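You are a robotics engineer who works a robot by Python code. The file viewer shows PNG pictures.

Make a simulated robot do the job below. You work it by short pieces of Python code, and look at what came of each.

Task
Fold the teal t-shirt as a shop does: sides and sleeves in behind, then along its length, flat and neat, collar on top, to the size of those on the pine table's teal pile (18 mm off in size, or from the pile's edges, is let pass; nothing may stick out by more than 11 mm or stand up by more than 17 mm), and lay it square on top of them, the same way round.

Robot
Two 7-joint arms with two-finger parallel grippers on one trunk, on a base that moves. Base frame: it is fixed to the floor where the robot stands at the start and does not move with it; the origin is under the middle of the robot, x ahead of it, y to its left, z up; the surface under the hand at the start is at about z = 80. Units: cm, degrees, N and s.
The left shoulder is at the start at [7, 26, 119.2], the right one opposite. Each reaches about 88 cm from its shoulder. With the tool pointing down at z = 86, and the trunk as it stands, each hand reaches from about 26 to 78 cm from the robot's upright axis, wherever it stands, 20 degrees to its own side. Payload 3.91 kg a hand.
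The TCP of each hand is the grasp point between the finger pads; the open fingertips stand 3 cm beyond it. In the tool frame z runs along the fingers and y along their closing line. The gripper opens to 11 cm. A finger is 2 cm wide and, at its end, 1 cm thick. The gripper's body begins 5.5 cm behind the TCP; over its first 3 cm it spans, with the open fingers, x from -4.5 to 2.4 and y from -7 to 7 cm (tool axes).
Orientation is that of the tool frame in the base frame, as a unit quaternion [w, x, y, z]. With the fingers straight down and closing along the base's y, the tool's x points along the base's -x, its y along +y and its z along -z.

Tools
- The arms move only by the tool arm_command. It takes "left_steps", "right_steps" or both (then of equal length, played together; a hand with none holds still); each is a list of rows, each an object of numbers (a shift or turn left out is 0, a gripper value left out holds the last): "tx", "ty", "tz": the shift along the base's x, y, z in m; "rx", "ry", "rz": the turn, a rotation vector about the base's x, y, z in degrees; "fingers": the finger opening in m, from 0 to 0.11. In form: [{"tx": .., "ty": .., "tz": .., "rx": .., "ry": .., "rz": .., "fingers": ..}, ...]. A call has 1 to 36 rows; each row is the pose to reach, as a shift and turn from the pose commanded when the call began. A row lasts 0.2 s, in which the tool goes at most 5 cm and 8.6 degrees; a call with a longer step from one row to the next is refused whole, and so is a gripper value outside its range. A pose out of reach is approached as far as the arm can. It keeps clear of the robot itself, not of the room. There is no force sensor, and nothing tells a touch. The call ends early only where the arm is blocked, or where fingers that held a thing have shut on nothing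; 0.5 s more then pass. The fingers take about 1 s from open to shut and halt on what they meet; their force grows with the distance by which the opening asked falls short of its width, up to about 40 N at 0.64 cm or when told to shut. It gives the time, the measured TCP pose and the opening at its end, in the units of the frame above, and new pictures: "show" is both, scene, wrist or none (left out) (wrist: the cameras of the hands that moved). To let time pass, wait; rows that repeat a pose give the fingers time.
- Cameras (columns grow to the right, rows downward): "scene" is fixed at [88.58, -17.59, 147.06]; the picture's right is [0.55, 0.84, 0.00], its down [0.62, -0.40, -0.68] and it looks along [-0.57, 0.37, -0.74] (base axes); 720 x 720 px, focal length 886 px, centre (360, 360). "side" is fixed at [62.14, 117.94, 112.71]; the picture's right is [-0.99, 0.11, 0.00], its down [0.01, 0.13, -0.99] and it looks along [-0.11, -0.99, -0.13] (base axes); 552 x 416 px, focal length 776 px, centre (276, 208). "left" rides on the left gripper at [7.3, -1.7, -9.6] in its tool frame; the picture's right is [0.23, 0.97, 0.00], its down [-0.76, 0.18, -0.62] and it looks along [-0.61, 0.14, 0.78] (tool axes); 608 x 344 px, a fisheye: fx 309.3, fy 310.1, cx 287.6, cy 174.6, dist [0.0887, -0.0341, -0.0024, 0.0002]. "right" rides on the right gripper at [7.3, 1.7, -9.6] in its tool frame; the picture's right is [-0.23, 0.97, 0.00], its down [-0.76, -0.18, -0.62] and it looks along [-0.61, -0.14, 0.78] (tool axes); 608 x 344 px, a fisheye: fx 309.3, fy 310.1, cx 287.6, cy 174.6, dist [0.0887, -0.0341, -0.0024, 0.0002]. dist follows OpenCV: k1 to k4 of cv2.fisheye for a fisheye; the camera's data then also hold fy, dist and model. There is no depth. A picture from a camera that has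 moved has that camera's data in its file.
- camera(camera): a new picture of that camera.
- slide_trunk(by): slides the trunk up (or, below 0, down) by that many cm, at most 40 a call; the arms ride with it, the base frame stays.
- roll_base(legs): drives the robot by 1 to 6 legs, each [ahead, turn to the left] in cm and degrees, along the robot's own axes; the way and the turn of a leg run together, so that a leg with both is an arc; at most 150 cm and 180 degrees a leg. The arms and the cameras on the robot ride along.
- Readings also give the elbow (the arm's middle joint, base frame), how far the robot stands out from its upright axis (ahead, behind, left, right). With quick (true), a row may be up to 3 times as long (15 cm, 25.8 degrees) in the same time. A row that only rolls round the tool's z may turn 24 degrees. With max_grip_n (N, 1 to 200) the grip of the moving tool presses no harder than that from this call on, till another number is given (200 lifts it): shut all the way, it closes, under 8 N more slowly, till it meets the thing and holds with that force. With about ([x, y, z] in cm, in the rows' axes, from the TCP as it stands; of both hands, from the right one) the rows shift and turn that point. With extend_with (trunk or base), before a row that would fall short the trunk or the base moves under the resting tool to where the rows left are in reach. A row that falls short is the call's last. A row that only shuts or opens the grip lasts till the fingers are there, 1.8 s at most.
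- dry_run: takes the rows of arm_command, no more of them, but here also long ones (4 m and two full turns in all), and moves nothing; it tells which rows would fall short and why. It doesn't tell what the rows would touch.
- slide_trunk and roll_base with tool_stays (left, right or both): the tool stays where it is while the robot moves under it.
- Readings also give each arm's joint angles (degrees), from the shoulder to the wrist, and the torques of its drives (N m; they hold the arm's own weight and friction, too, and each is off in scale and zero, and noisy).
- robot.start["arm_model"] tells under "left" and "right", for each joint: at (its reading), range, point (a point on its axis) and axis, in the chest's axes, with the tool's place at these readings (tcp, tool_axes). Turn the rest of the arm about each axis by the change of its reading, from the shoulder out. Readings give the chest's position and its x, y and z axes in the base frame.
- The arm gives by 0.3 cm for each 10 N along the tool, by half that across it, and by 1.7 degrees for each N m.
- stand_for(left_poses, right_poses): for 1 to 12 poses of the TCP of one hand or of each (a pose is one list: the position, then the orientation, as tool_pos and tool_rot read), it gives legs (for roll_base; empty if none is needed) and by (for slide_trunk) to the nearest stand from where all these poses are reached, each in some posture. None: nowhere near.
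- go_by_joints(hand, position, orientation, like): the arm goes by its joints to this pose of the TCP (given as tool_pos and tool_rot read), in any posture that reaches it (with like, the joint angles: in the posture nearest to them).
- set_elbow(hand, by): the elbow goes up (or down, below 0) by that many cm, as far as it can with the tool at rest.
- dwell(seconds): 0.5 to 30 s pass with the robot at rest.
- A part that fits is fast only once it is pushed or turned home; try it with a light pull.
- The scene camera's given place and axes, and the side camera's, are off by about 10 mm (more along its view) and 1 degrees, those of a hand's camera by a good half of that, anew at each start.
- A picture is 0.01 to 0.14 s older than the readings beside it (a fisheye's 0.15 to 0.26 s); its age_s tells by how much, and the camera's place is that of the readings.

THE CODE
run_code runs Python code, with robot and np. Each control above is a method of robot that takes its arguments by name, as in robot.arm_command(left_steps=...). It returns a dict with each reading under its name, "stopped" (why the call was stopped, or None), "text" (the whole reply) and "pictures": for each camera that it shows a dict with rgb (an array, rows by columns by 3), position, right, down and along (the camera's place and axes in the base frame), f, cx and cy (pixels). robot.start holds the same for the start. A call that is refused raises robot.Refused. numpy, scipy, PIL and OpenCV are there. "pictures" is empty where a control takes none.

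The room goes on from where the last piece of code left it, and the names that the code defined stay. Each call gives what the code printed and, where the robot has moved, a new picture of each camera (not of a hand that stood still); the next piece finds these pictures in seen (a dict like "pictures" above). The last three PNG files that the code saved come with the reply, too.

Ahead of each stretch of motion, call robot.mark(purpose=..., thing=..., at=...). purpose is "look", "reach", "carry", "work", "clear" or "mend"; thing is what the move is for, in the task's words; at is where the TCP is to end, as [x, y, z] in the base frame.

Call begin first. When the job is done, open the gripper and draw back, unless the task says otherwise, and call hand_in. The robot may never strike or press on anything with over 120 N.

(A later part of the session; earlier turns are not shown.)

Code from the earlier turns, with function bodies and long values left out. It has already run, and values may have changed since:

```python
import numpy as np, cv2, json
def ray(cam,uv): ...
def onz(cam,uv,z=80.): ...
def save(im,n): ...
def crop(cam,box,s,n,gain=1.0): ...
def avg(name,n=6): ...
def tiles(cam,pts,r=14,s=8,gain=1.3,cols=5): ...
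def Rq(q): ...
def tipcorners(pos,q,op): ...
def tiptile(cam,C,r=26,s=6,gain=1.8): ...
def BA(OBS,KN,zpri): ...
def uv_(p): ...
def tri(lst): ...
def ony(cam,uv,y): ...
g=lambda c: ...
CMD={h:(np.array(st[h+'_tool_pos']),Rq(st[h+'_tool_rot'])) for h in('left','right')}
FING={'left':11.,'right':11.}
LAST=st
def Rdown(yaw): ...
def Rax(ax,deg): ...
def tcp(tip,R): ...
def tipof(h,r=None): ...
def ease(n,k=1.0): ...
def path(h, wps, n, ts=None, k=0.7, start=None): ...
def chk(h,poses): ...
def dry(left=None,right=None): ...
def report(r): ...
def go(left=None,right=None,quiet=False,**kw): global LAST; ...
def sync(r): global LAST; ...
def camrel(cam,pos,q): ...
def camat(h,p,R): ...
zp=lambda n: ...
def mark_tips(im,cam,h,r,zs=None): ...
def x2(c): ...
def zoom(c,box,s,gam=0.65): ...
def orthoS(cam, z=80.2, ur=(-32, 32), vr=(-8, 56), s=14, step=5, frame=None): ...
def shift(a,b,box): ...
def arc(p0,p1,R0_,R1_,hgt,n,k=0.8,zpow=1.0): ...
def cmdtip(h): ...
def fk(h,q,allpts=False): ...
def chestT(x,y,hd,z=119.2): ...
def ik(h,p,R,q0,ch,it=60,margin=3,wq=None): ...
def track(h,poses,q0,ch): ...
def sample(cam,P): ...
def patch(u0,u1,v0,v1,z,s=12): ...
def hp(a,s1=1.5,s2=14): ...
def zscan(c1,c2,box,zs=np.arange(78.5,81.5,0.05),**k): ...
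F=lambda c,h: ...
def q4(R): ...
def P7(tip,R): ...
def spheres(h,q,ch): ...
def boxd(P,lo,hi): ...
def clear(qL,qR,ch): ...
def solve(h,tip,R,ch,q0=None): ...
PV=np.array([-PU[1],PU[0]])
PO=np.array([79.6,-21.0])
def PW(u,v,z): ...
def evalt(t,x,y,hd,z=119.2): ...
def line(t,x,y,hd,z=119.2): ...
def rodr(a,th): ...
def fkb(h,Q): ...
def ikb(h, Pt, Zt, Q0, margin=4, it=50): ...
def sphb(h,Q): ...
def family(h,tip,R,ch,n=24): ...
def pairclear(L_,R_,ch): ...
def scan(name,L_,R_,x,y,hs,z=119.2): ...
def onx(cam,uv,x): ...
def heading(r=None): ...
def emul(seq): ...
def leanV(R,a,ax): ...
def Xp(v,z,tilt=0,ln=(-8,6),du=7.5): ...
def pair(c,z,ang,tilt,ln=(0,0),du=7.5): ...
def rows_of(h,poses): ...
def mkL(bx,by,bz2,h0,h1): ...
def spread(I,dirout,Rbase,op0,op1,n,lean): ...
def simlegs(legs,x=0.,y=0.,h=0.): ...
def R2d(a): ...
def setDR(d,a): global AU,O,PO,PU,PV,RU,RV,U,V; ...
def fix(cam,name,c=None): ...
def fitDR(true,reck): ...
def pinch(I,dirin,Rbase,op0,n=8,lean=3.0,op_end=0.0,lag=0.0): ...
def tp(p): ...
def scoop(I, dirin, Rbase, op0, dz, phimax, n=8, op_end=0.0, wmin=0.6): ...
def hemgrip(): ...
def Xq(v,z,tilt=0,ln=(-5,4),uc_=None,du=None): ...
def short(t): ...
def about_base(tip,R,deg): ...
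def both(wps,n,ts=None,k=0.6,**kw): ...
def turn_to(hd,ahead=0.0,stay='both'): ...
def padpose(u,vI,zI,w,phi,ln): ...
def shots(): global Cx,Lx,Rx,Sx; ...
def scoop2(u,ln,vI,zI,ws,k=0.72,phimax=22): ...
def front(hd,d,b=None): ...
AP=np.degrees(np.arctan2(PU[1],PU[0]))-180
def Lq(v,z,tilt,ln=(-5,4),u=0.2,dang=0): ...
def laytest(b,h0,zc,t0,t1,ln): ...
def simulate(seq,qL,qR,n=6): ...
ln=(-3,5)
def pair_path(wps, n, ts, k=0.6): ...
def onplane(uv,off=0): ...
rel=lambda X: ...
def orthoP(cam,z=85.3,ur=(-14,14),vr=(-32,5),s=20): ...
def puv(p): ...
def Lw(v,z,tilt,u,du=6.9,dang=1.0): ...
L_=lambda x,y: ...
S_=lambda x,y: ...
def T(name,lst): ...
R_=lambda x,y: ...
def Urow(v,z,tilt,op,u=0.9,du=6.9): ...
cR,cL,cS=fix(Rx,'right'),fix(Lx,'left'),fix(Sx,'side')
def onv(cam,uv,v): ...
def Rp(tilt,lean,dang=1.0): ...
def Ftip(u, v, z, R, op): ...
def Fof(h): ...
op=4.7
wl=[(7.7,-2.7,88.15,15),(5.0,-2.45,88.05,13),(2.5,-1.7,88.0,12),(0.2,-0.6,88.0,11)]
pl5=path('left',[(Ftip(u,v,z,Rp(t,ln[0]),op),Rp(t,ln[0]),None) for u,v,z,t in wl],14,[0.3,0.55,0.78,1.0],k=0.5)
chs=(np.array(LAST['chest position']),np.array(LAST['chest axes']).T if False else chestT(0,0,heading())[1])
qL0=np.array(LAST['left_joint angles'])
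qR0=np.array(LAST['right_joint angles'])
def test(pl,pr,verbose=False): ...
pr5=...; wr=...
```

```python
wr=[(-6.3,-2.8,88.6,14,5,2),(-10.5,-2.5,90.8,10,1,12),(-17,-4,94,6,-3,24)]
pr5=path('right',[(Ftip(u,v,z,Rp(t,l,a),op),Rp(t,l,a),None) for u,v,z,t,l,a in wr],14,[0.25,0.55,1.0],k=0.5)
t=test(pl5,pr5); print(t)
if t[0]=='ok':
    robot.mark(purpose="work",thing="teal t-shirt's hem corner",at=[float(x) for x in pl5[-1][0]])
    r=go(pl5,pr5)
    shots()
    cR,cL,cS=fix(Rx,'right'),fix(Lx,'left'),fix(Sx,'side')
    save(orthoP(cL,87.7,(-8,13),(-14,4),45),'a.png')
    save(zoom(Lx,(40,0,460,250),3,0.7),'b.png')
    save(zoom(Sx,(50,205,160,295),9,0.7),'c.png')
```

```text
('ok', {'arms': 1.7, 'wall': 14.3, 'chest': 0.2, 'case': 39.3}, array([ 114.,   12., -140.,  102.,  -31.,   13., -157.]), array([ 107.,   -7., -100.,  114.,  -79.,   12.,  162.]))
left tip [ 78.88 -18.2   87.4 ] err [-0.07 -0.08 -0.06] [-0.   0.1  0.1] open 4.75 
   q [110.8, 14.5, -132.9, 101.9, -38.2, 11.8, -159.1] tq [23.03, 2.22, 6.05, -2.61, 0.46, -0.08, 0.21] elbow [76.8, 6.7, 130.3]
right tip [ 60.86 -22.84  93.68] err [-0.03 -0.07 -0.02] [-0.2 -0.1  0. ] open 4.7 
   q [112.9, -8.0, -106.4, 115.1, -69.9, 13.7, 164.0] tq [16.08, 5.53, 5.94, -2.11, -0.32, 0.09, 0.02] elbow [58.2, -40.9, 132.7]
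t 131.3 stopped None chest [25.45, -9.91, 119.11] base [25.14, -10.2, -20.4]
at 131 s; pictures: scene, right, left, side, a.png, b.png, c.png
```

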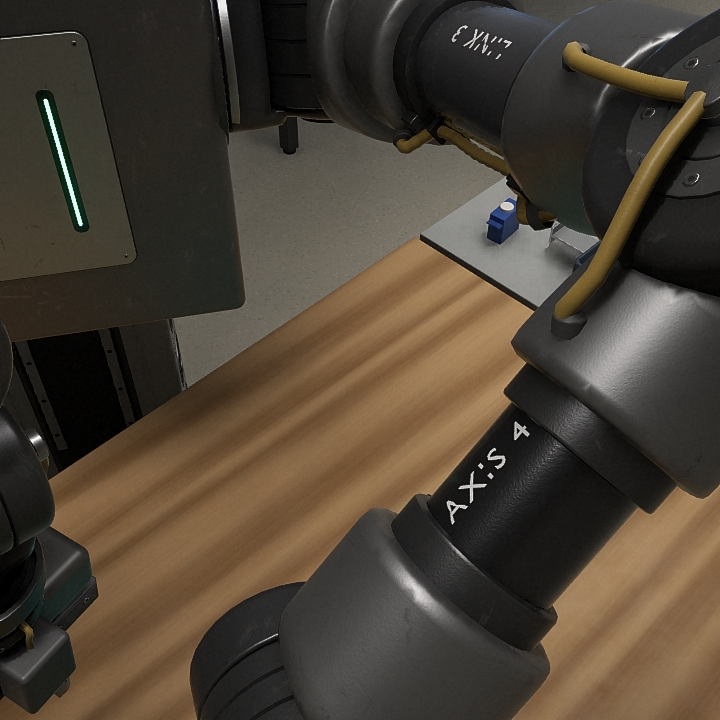

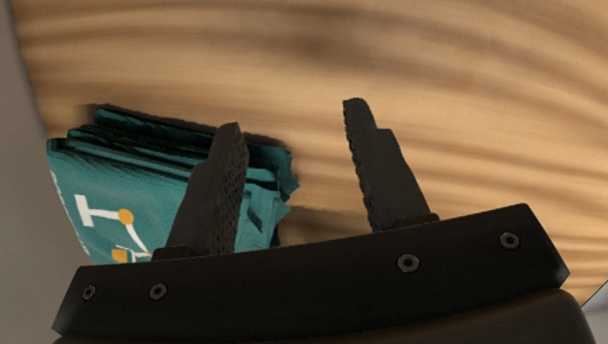

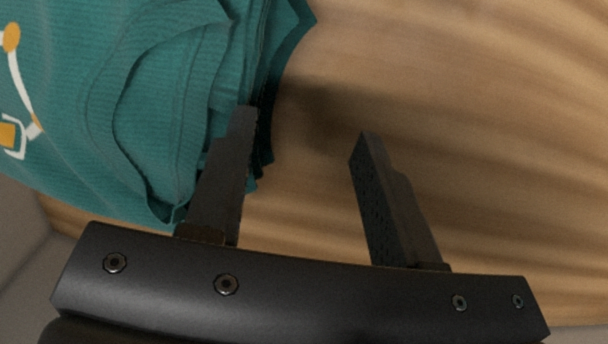

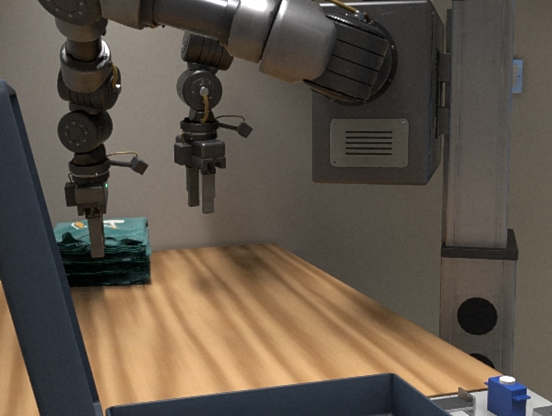

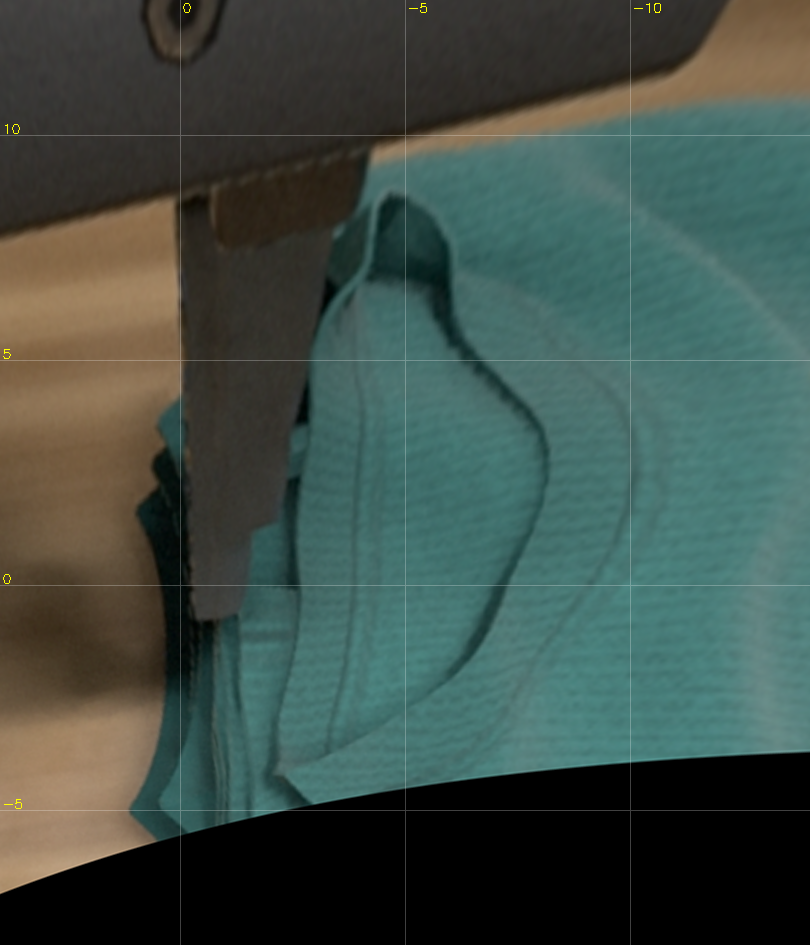

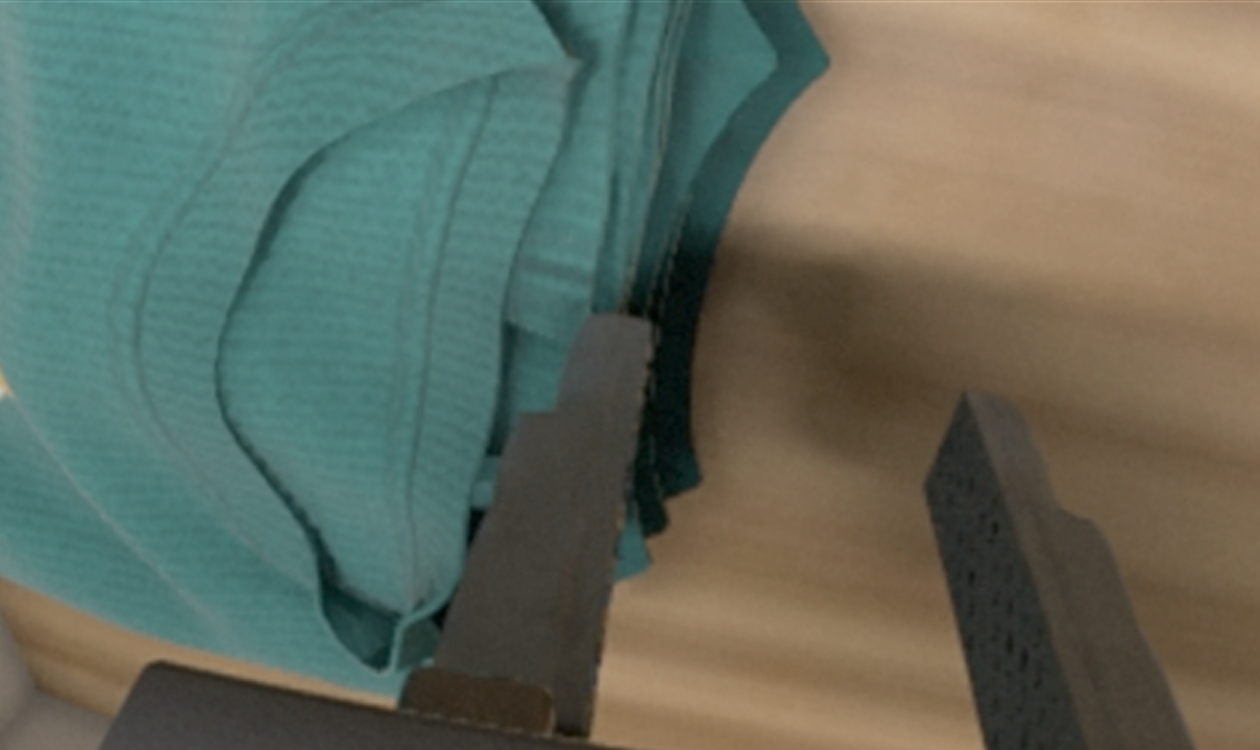

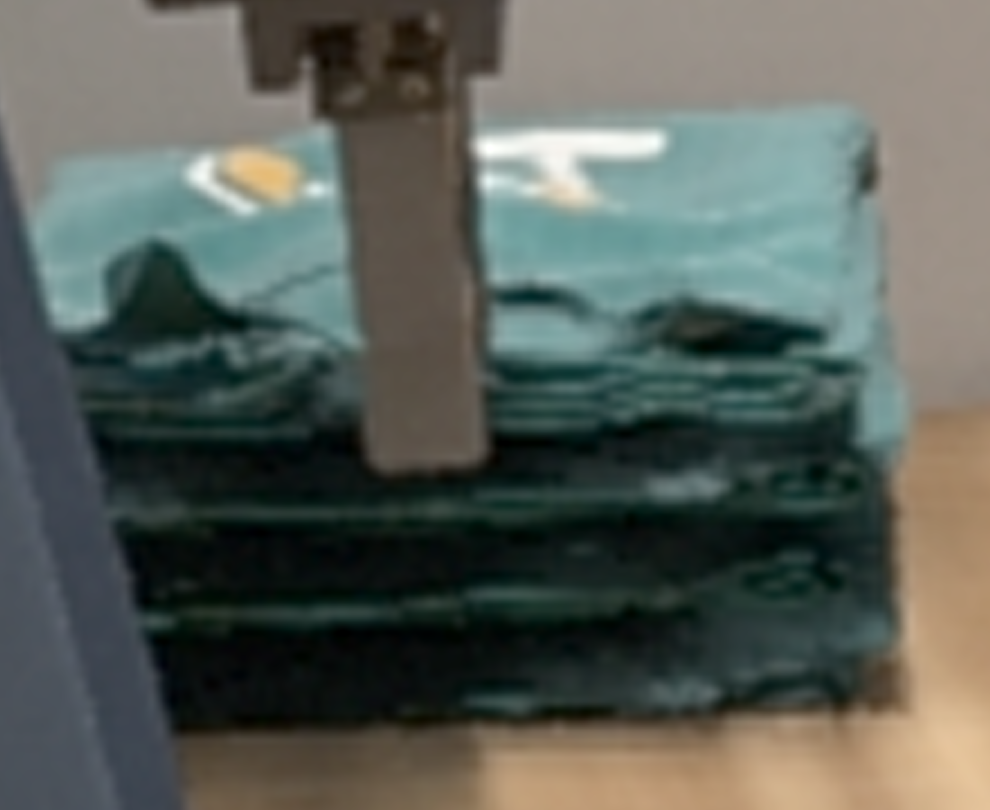

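```python
save(zoom(Rx,(30,90,320,270),4,0.6),'a.png')
Sx=avg('side',12); cS=fix(Sx,'side')
save(zoom(Sx,(52,222,102,262),22,0.55),'c.png')
for nm,p,v in [('collar tip',(155,240),-4.2),('lump top',(250,335),-2),('lump apex',(330,365),-2),('near tip',(680,297),-2.2),('near tip low',(700,350),-2.2)]:
    print(nm,onv(cS,S_(*p),v))
T('far tip',[(cS,S_(155,240)),(cL,L_(385,668))])
T('near tip',[(cS,S_(680,297)),(cL,L_(578,62))])
```

```text
collar tip [ 5.39 -4.2  89.66]
lump top [ 3.39 -2.   88.04]
lump apex [ 1.85 -2.   87.37]
near tip [-5.1 -2.2 88.5]
near tip low [-5.46 -2.2  87.4 ]
far tip [ 5.42 -3.23] 89.99 [array([-0.8, -0.9]), array([ 1.7, -3.8])]
near tip [-4.74 -1.8 ] 88.64 [array([-2.1, -0.3]), array([  2.5, -10. ])]
at 131 s; pictures: a.png, c.png
```

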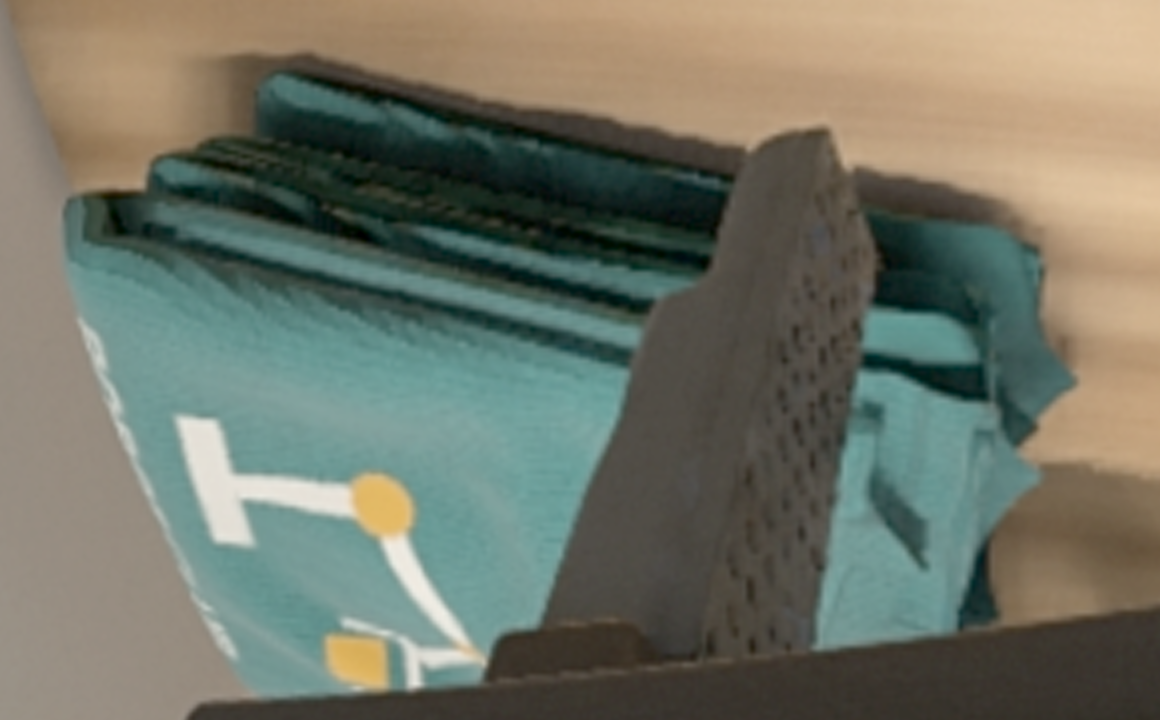

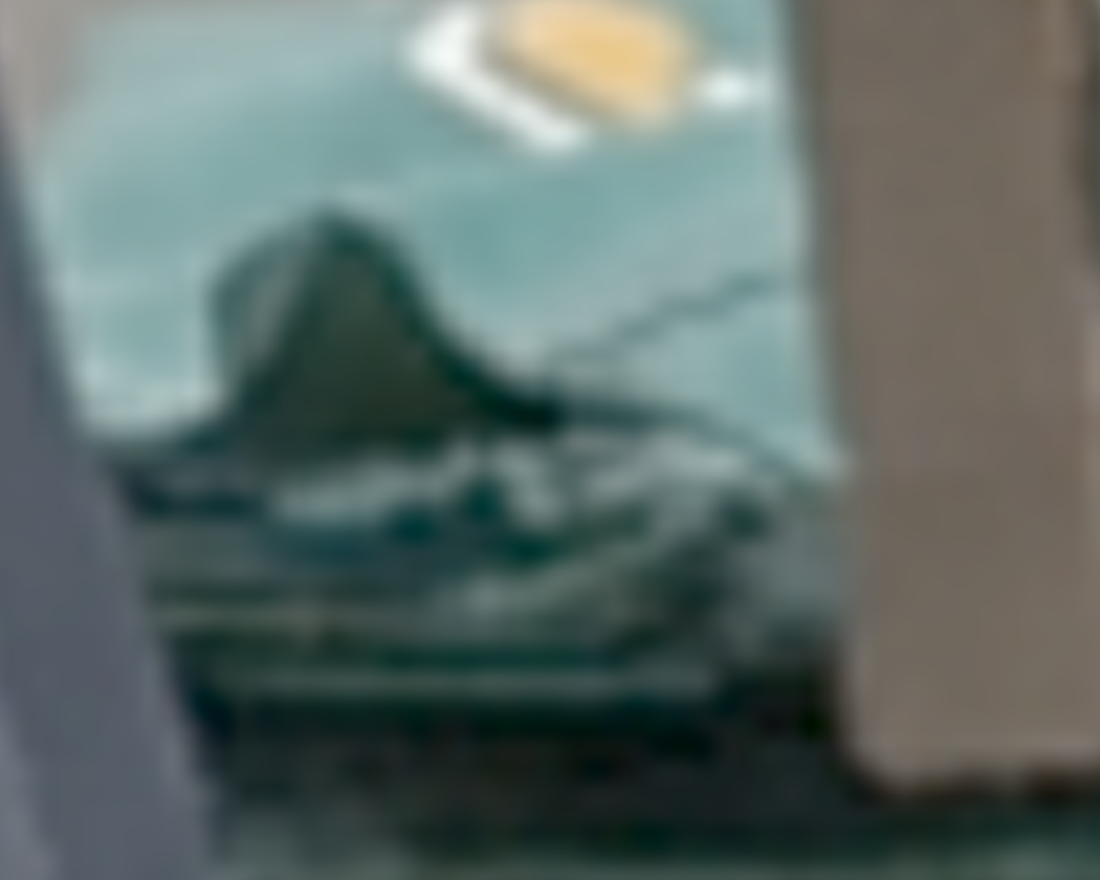

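```python
R1=Rp(10,-3)
pl6=path('left',[(PW(1.2,1.8,90.0),R1,None),(PW(4.0,-1.0,91.8),R1,None),(PW(6.2,-3.6,91.6),R1,None)],8,[0.35,0.7,1.0],k=0.6)
t=test(pl6,None); print(t)
if t[0]=='ok':
    robot.mark(purpose="reach",thing="teal t-shirt's collar",at=[float(x) for x in pl6[-1][0]])
    r=go(pl6)
    shots()
    cR,cL,cS=fix(Rx,'right'),fix(Lx,'left'),fix(Sx,'side')
    save(orthoP(cL,87.7,(-4,13),(-14,4),50),'a.png')
    save(zoom(Lx,(120,0,420,220),4,0.7),'b.png')
    save(zoom(Sx,(50,205,160,295),9,0.7),'c.png')
```

```text
('ok', {'arms': 5.2, 'wall': 15.7, 'chest': 1.9, 'case': 38.4}, array([ 112.,    6., -133.,   81.,  -41.,   28., -165.]), array([ 113.,   -8., -106.,  115.,  -70.,   14.,  164.]))
left tip [ 85.22 -23.65  91.56] err [-0.1  -0.08 -0.04] [0.  0.  0.2] open 4.75 
   q [111.4, 6.2, -132.9, 80.6, -41.1, 28.1, -165.0] tq [24.89, 2.21, 5.99, -4.9, 0.44, 0.06, 0.2] elbow [75.4, 1.4, 131.0]
right tip [ 60.86 -22.86  93.68] err [-0.03 -0.09 -0.02] [-0.2 -0.1  0. ] open 4.7 
   q [112.9, -8.0, -106.4, 115.1, -69.9, 13.7, 163.9] tq [16.33, 5.41, 6.02, -1.97, -0.29, 0.03, 0.07] elbow [58.2, -40.9, 132.7]
t 133.4 stopped None chest [25.43, -9.92, 119.11] base [25.14, -10.2, -20.4]
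at 133 s; pictures: scene, left, side, a.png, b.png, c.png
```

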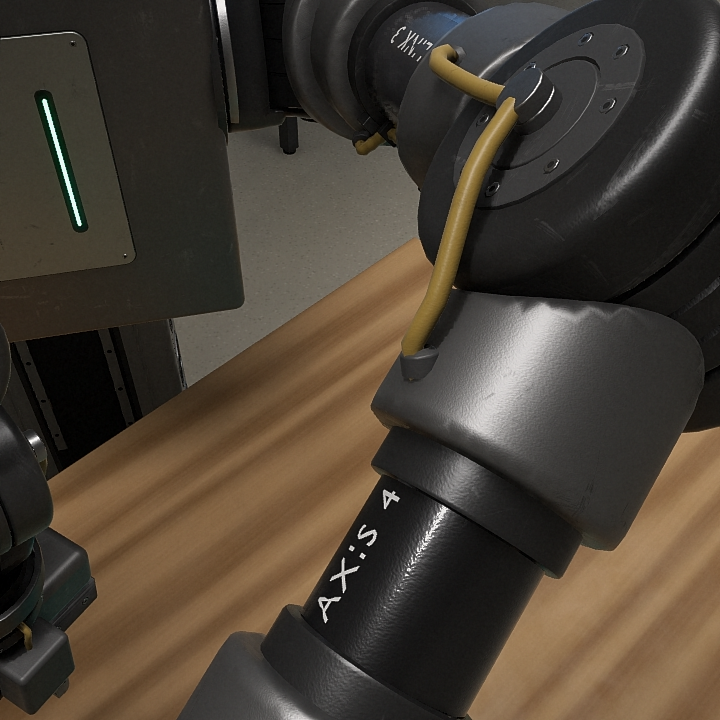

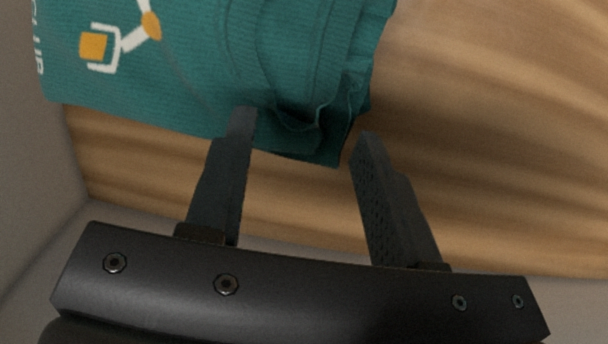

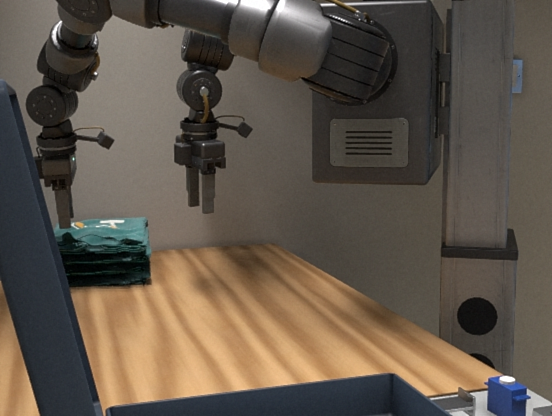

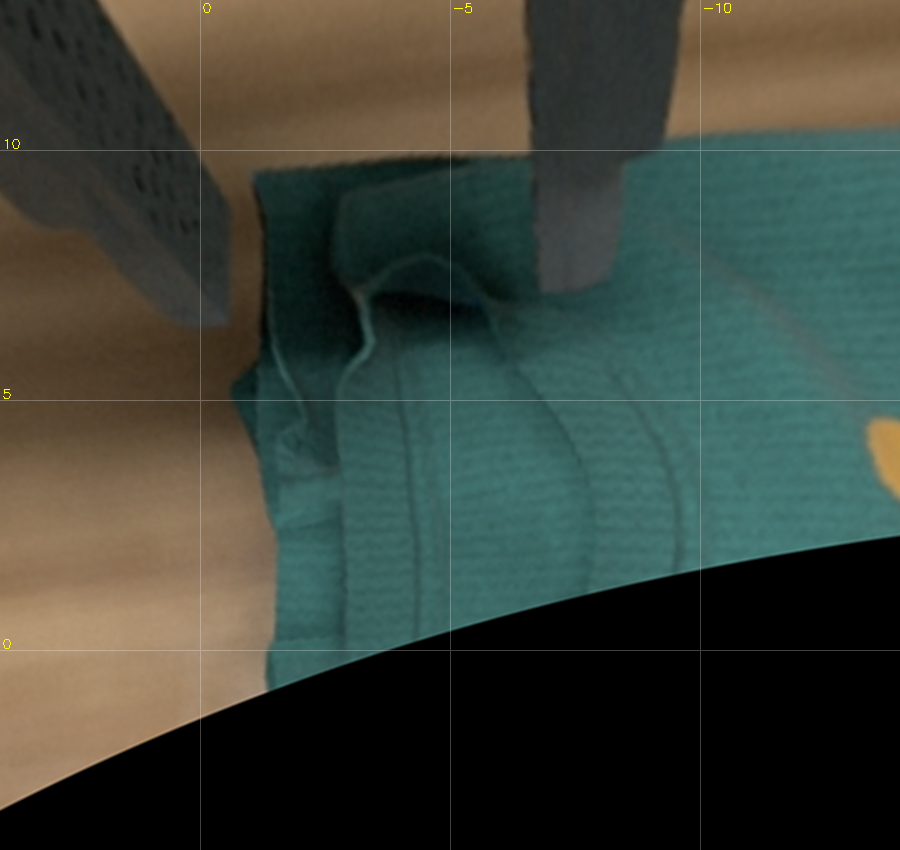

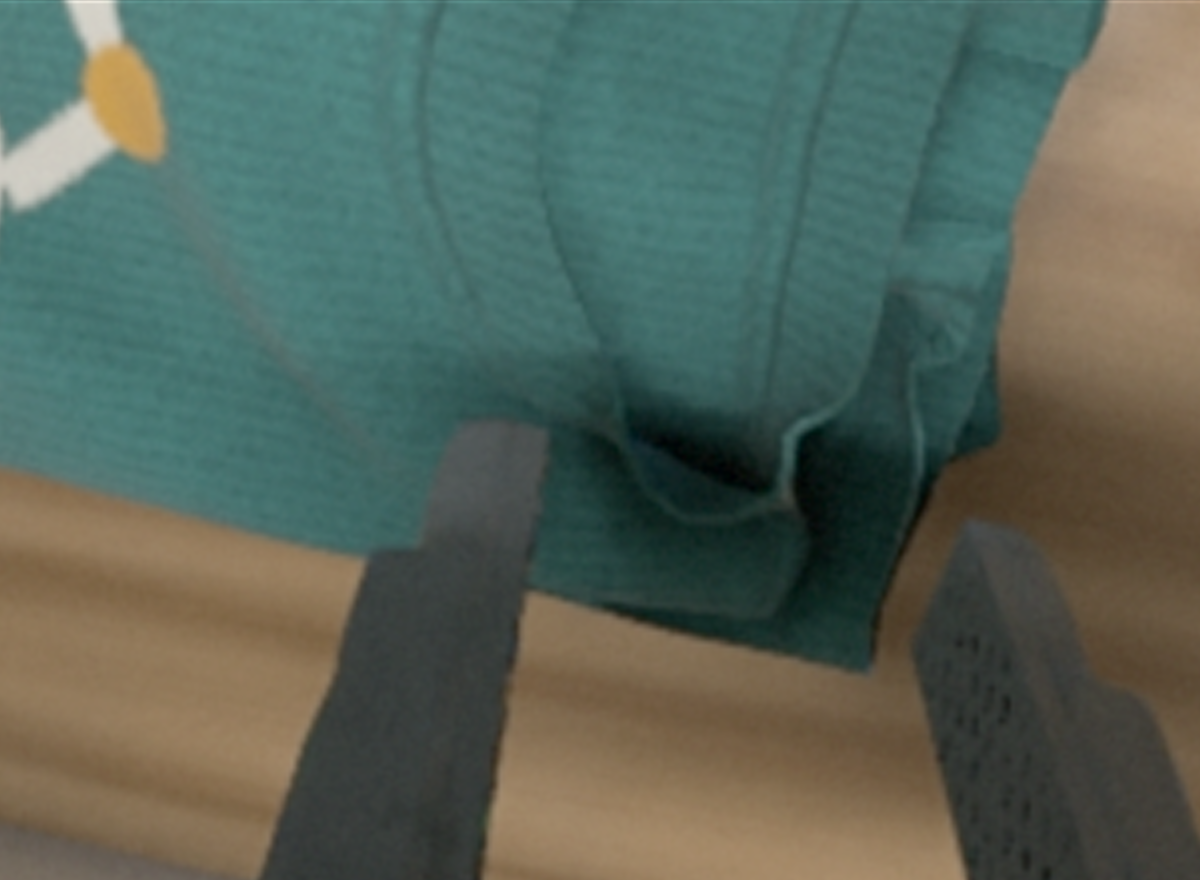

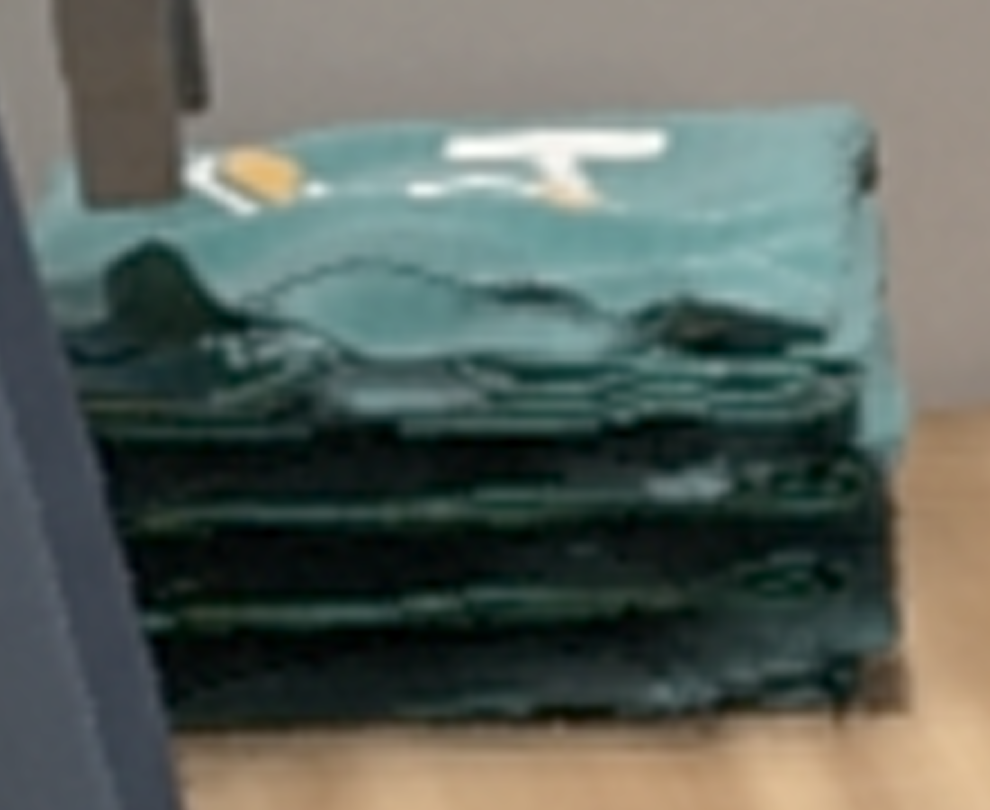

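```python
R2=Rp(0,0,-89.5)
pa=path('left',[(PW(2.4,-4.4,91.4),Rp(1,0,-80),10.8),(PW(2.0,-4.4,90.2),R2,11.0),(PW(2.0,-4.4,88.75),R2,11.0)],19,[0.68,0.85,1.0],k=0.35)
sw=[]
for o,vv in zip([10.5,10.0,9.5,9.0,8.6,8.6],[-4.35,-4.3,-4.2,-4.1,-4.0,-4.0]):
    sw.append((tcp(PW(-3.5+o/2,vv,88.7),R2),R2,o))
pl7=pa+sw
print(chk('left',pl7))
t=test(pl7,None); print(t)
```

```text
[0.5 7.5]
('left: row 5, 6, 7, 8, 9, 10, 11, 12, 13, 14, 15, 16, 17, 18, 19, 20, 21, 22, 23, 24, 25 (row 5: joint 3, 7 at its end ; short by 0.3 cm', {'arms': -10.2, 'wall': 15.7, 'chest': -0.7, 'case': 42.3}, array([ 123.,  -20., -144.,  121.,  -42.,  -22., -169.]), array([ 113.,   -8., -106.,  115.,  -70.,   14.,  164.]))
at 133 s; pictures: scene, side
```

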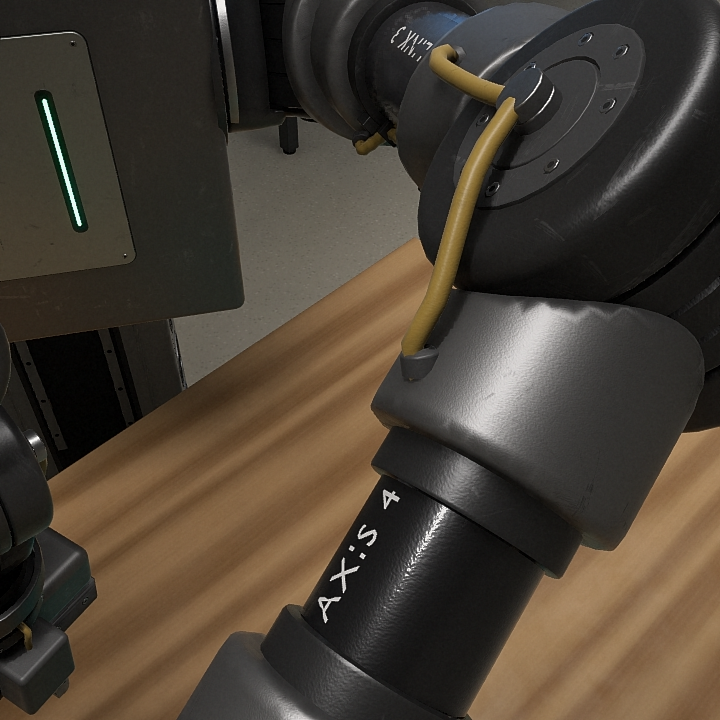

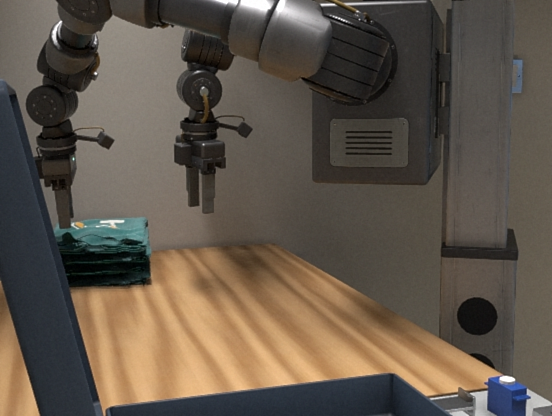

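```python
R2=Rp(0,0,90.5)
pa=path('left',[(PW(2.4,-4.4,91.4),Rp(1,0,81),10.8),(PW(2.0,-4.4,90.2),R2,11.0),(PW(2.0,-4.4,88.75),R2,11.0)],19,[0.68,0.85,1.0],k=0.35)
sw=[]
for o,vv in zip([10.5,10.0,9.5,9.0,8.6,8.6],[-4.35,-4.3,-4.2,-4.1,-4.0,-4.0]):
    sw.append((tcp(PW(-3.5+o/2,vv,88.7),R2),R2,o))
pl7=pa+sw
print(chk('left',pl7))
t=test(pl7,None); print(t)
if t[0]=='ok' and t[1]['arms']>1.5:
    robot.mark(purpose="work",thing="teal t-shirt's collar",at=[float(x) for x in pl7[-1][0]])
    r=go(pl7)
    shots()
    cR,cL,cS=fix(Rx,'right'),fix(Lx,'left'),fix(Sx,'side')
    save(orthoP(cL,87.9,(-11,13),(-14,4),40),'a.png')
    save(zoom(Sx,(50,205,160,295),9,0.7),'c.png')
```

```text
[0.5 7.5]
('ok', {'arms': 7.0, 'wall': 15.7, 'chest': 1.9, 'case': 42.0}, array([ 103.,    2., -117.,   81.,  -66.,   17.,  -77.]), array([ 113.,   -8., -106.,  115.,  -70.,   14.,  164.]))
left tip [ 79.87 -24.36  88.66] err [-0.1  -0.09 -0.04] [ 0.  -0.2  0.1] open 8.64 
   q [102.8, 1.9, -116.5, 80.5, -66.3, 16.6, -77.0] tq [24.45, 2.67, 6.82, -2.86, 0.07, -0.01, 0.18] elbow [75.4, -2.2, 126.2]
right tip [ 60.85 -22.86  93.69] err [-0.04 -0.09 -0.01] [-0.2 -0.1  0. ] open 4.7 
   q [112.9, -8.0, -106.4, 115.1, -69.9, 13.7, 163.9] tq [16.43, 4.94, 6.33, -1.87, -0.32, 0.0, 0.05] elbow [58.2, -40.9, 132.7]
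t 138.4 stopped None chest [25.42, -9.92, 119.11] base [25.14, -10.2, -20.4]
at 138 s; pictures: scene, left, side, a.png, c.png
```

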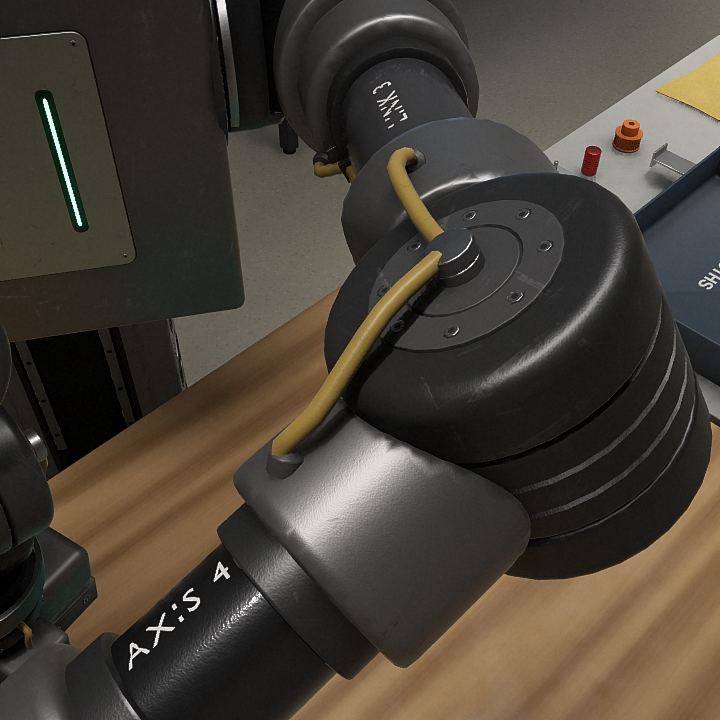

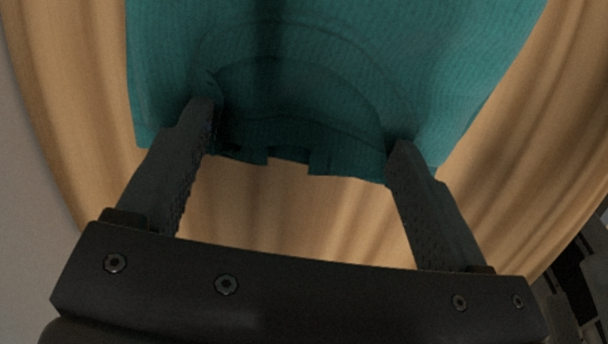

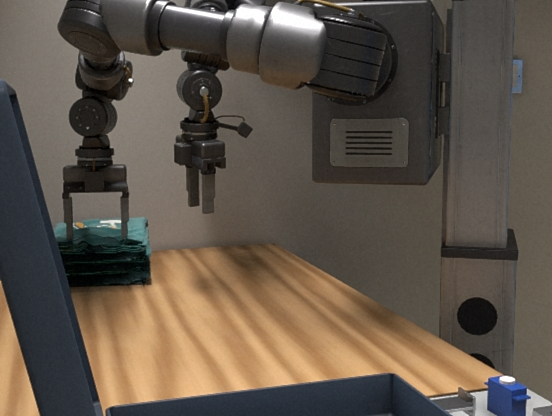

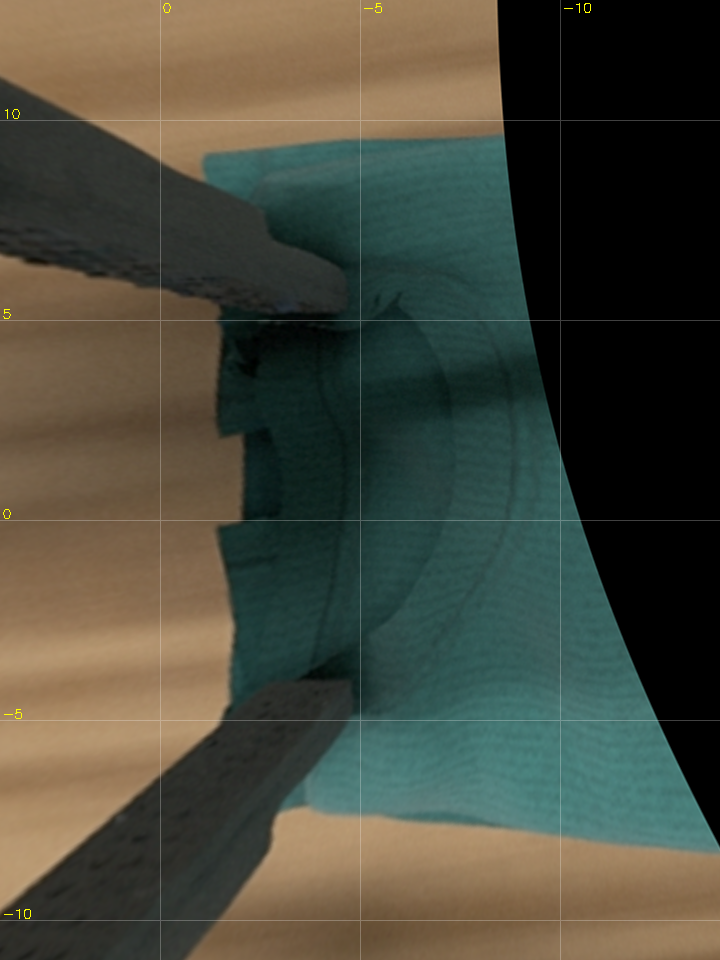

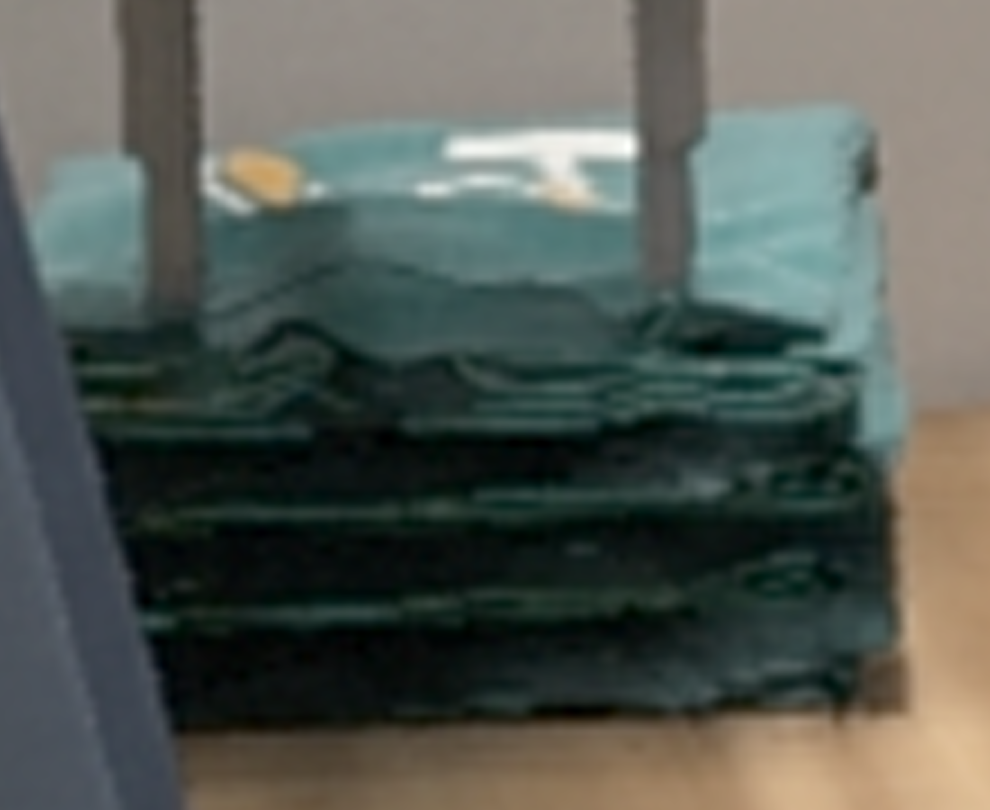

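```python
R3=Rax(np.r_[PV[:2],0],1.0)*R2
s=R3.apply([0,1,0]); print('finger ends',[(puv(PW(0.8,-4,88.3)+k*s*4.8).round(2),(PW(0.8,-4,88.3)+k*s*4.8)[2].round(2)) for k in(-1,1)])
W=[(-4.0,88.45,8.6),(-3.95,88.28,8.6),(-3.7,88.25,8.6),(-3.3,88.25,8.9),(-2.9,88.25,8.9),(-2.55,88.25,9.2),(-2.4,88.25,9.2)]
pl8=[(tcp(PW(0.9,v,z),R3),R3,o) for v,z,o in W]
t=test(pl8,None); print(t)
Lprev=fix(Lx,'left'); Sprev=Sx
if t[0]=='ok':
    robot.mark(purpose="work",thing="teal t-shirt's collar",at=[float(x) for x in pl8[-1][0]])
    r=go(pl8)
    shots()
    cR,cL,cS=fix(Rx,'right'),fix(Lx,'left'),fix(Sx,'side')
    im=orthoP(cL,87.9,(-11,13),(-14,4),40); save((255*(im/255.)**0.7).astype(np.uint8),'a.png')
    save(zoom(Rx,(30,90,320,270),4,0.6),'b.png')
    save(zoom(Sx,(50,205,160,295),9,0.7),'c.png')
```

```text
finger ends [(array([ 5.6 , -3.96]), np.float64(88.22)), (array([-4.  , -4.04]), np.float64(88.38))]
('ok', {'arms': 7.3, 'wall': 15.7, 'chest': 1.9, 'case': 42.3}, array([ 102.,    5., -117.,   83.,  -66.,   16.,  -78.]), array([ 113.,   -8., -106.,  115.,  -70.,   14.,  164.]))
left tip [ 79.87 -22.72  88.21] err [-0.1  -0.07 -0.04] [ 0.2 -0.   0.1] open 9.24 
   q [102.4, 4.4, -116.5, 82.7, -66.1, 16.4, -77.4] tq [23.42, 1.62, 6.85, -2.6, 0.07, 0.19, 0.19] elbow [76.0, -0.6, 125.9]
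right tip [ 60.86 -22.86  93.68] err [-0.03 -0.09 -0.02] [-0.2 -0.1  0. ] open 4.7 
   q [112.9, -8.0, -106.4, 115.1, -69.9, 13.7, 163.9] tq [16.09, 4.66, 6.16, -2.2, -0.3, 0.04, 0.06] elbow [58.2, -40.9, 132.7]
t 140.4 stopped None chest [25.43, -9.92, 119.11] base [25.14, -10.2, -20.4]
at 140 s; pictures: scene, left, side, a.png, b.png, c.png
```

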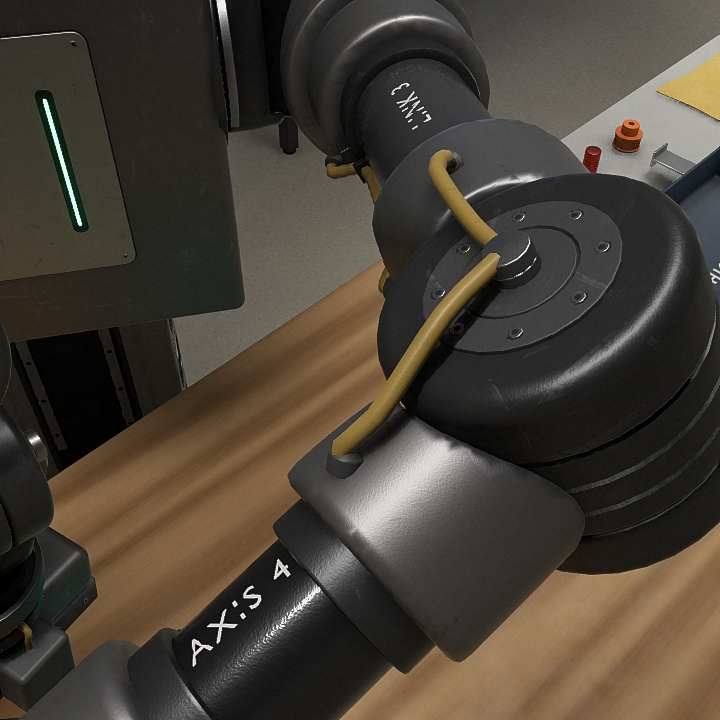

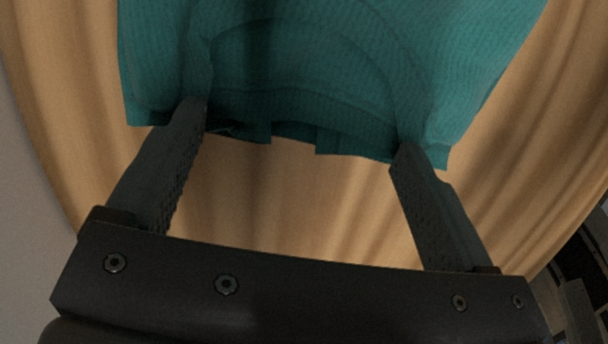

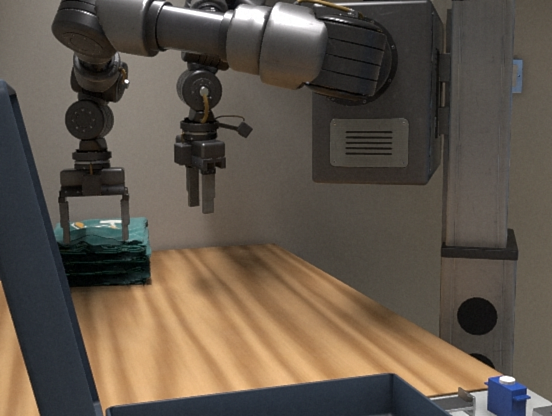

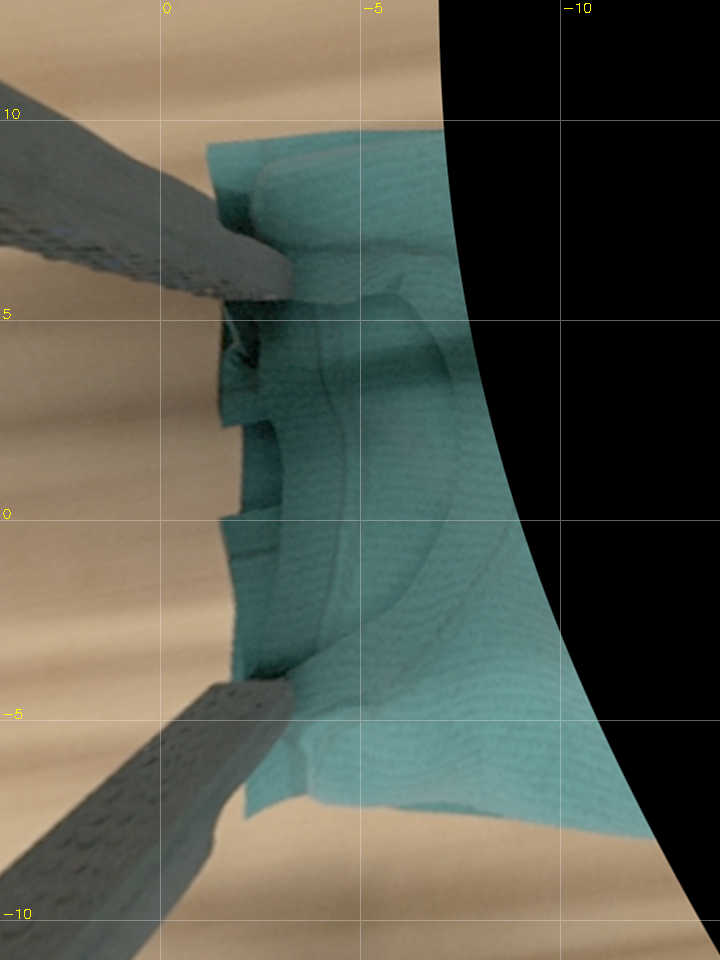

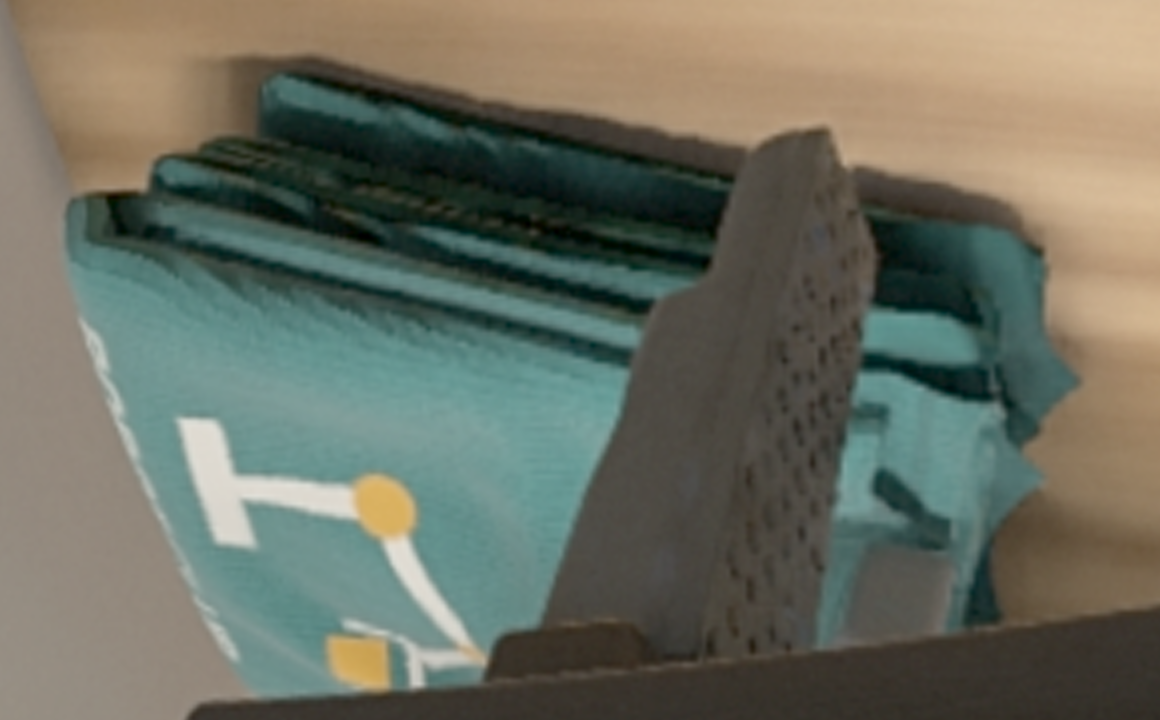

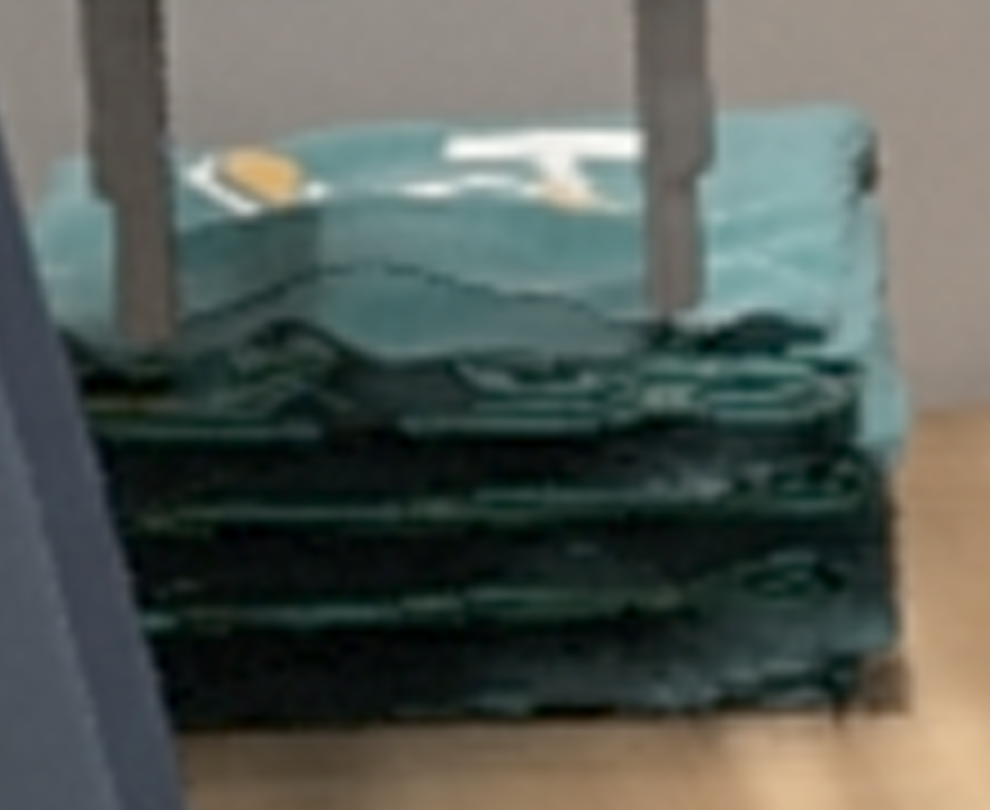

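```python
W=[(-2.5,88.8,9.2),(-3.3,89.25,9.2),(-4.4,89.25,9.5),(-5.0,88.7,9.5),(-5.05,88.05,9.5),(-5.05,87.7,9.5),(-4.85,87.65,9.5),(-4.45,87.65,9.85),(-4.1,87.65,10.2)]
pl9=[(tcp(PW(0.95,v,z),R3),R3,o) for v,z,o in W]
t=test(pl9,None); print(t)
Lprev=fix(Lx,'left'); Sprev=Sx; Rprev=Rx
if t[0]=='ok':
    robot.mark(purpose="work",thing="teal t-shirt's shoulders",at=[float(x) for x in pl9[-1][0]])
    r=go(pl9)
    shots()
    cR,cL,cS=fix(Rx,'right'),fix(Lx,'left'),fix(Sx,'side')
    im=orthoP(cL,87.9,(-11,13),(-14,4),40); save((255*(im/255.)**0.7).astype(np.uint8),'a.png')
    save(zoom(Rx,(30,90,320,270),4,0.6),'b.png')
    save(zoom(Sx,(50,205,160,295),9,0.7),'c.png')
```

```text
('ok', {'arms': 7.1, 'wall': 15.7, 'chest': 1.9, 'case': 42.3}, array([ 101.,    2., -117.,   78.,  -66.,   17.,  -79.]), array([ 113.,   -8., -106.,  115.,  -70.,   14.,  164.]))
left tip [ 79.98 -24.41  87.61] err [-0.14 -0.06 -0.04] [ 0.2 -0.   0.1] open 10.23 
   q [101.4, 1.6, -116.9, 78.5, -66.0, 17.4, -78.4] tq [24.19, 2.23, 6.79, -2.52, 0.03, 0.03, 0.22] elbow [75.5, -2.4, 125.3]
right tip [ 60.86 -22.85  93.68] err [-0.03 -0.08 -0.02] [-0.2 -0.1  0. ] open 4.7 
   q [112.9, -8.0, -106.4, 115.1, -69.9, 13.7, 163.9] tq [16.25, 4.93, 5.99, -1.8, -0.31, 0.03, 0.12] elbow [58.2, -40.9, 132.7]
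t 142.6 stopped None chest [25.43, -9.91, 119.11] base [25.14, -10.2, -20.4]
at 143 s; pictures: scene, left, side, a.png, b.png, c.png
```

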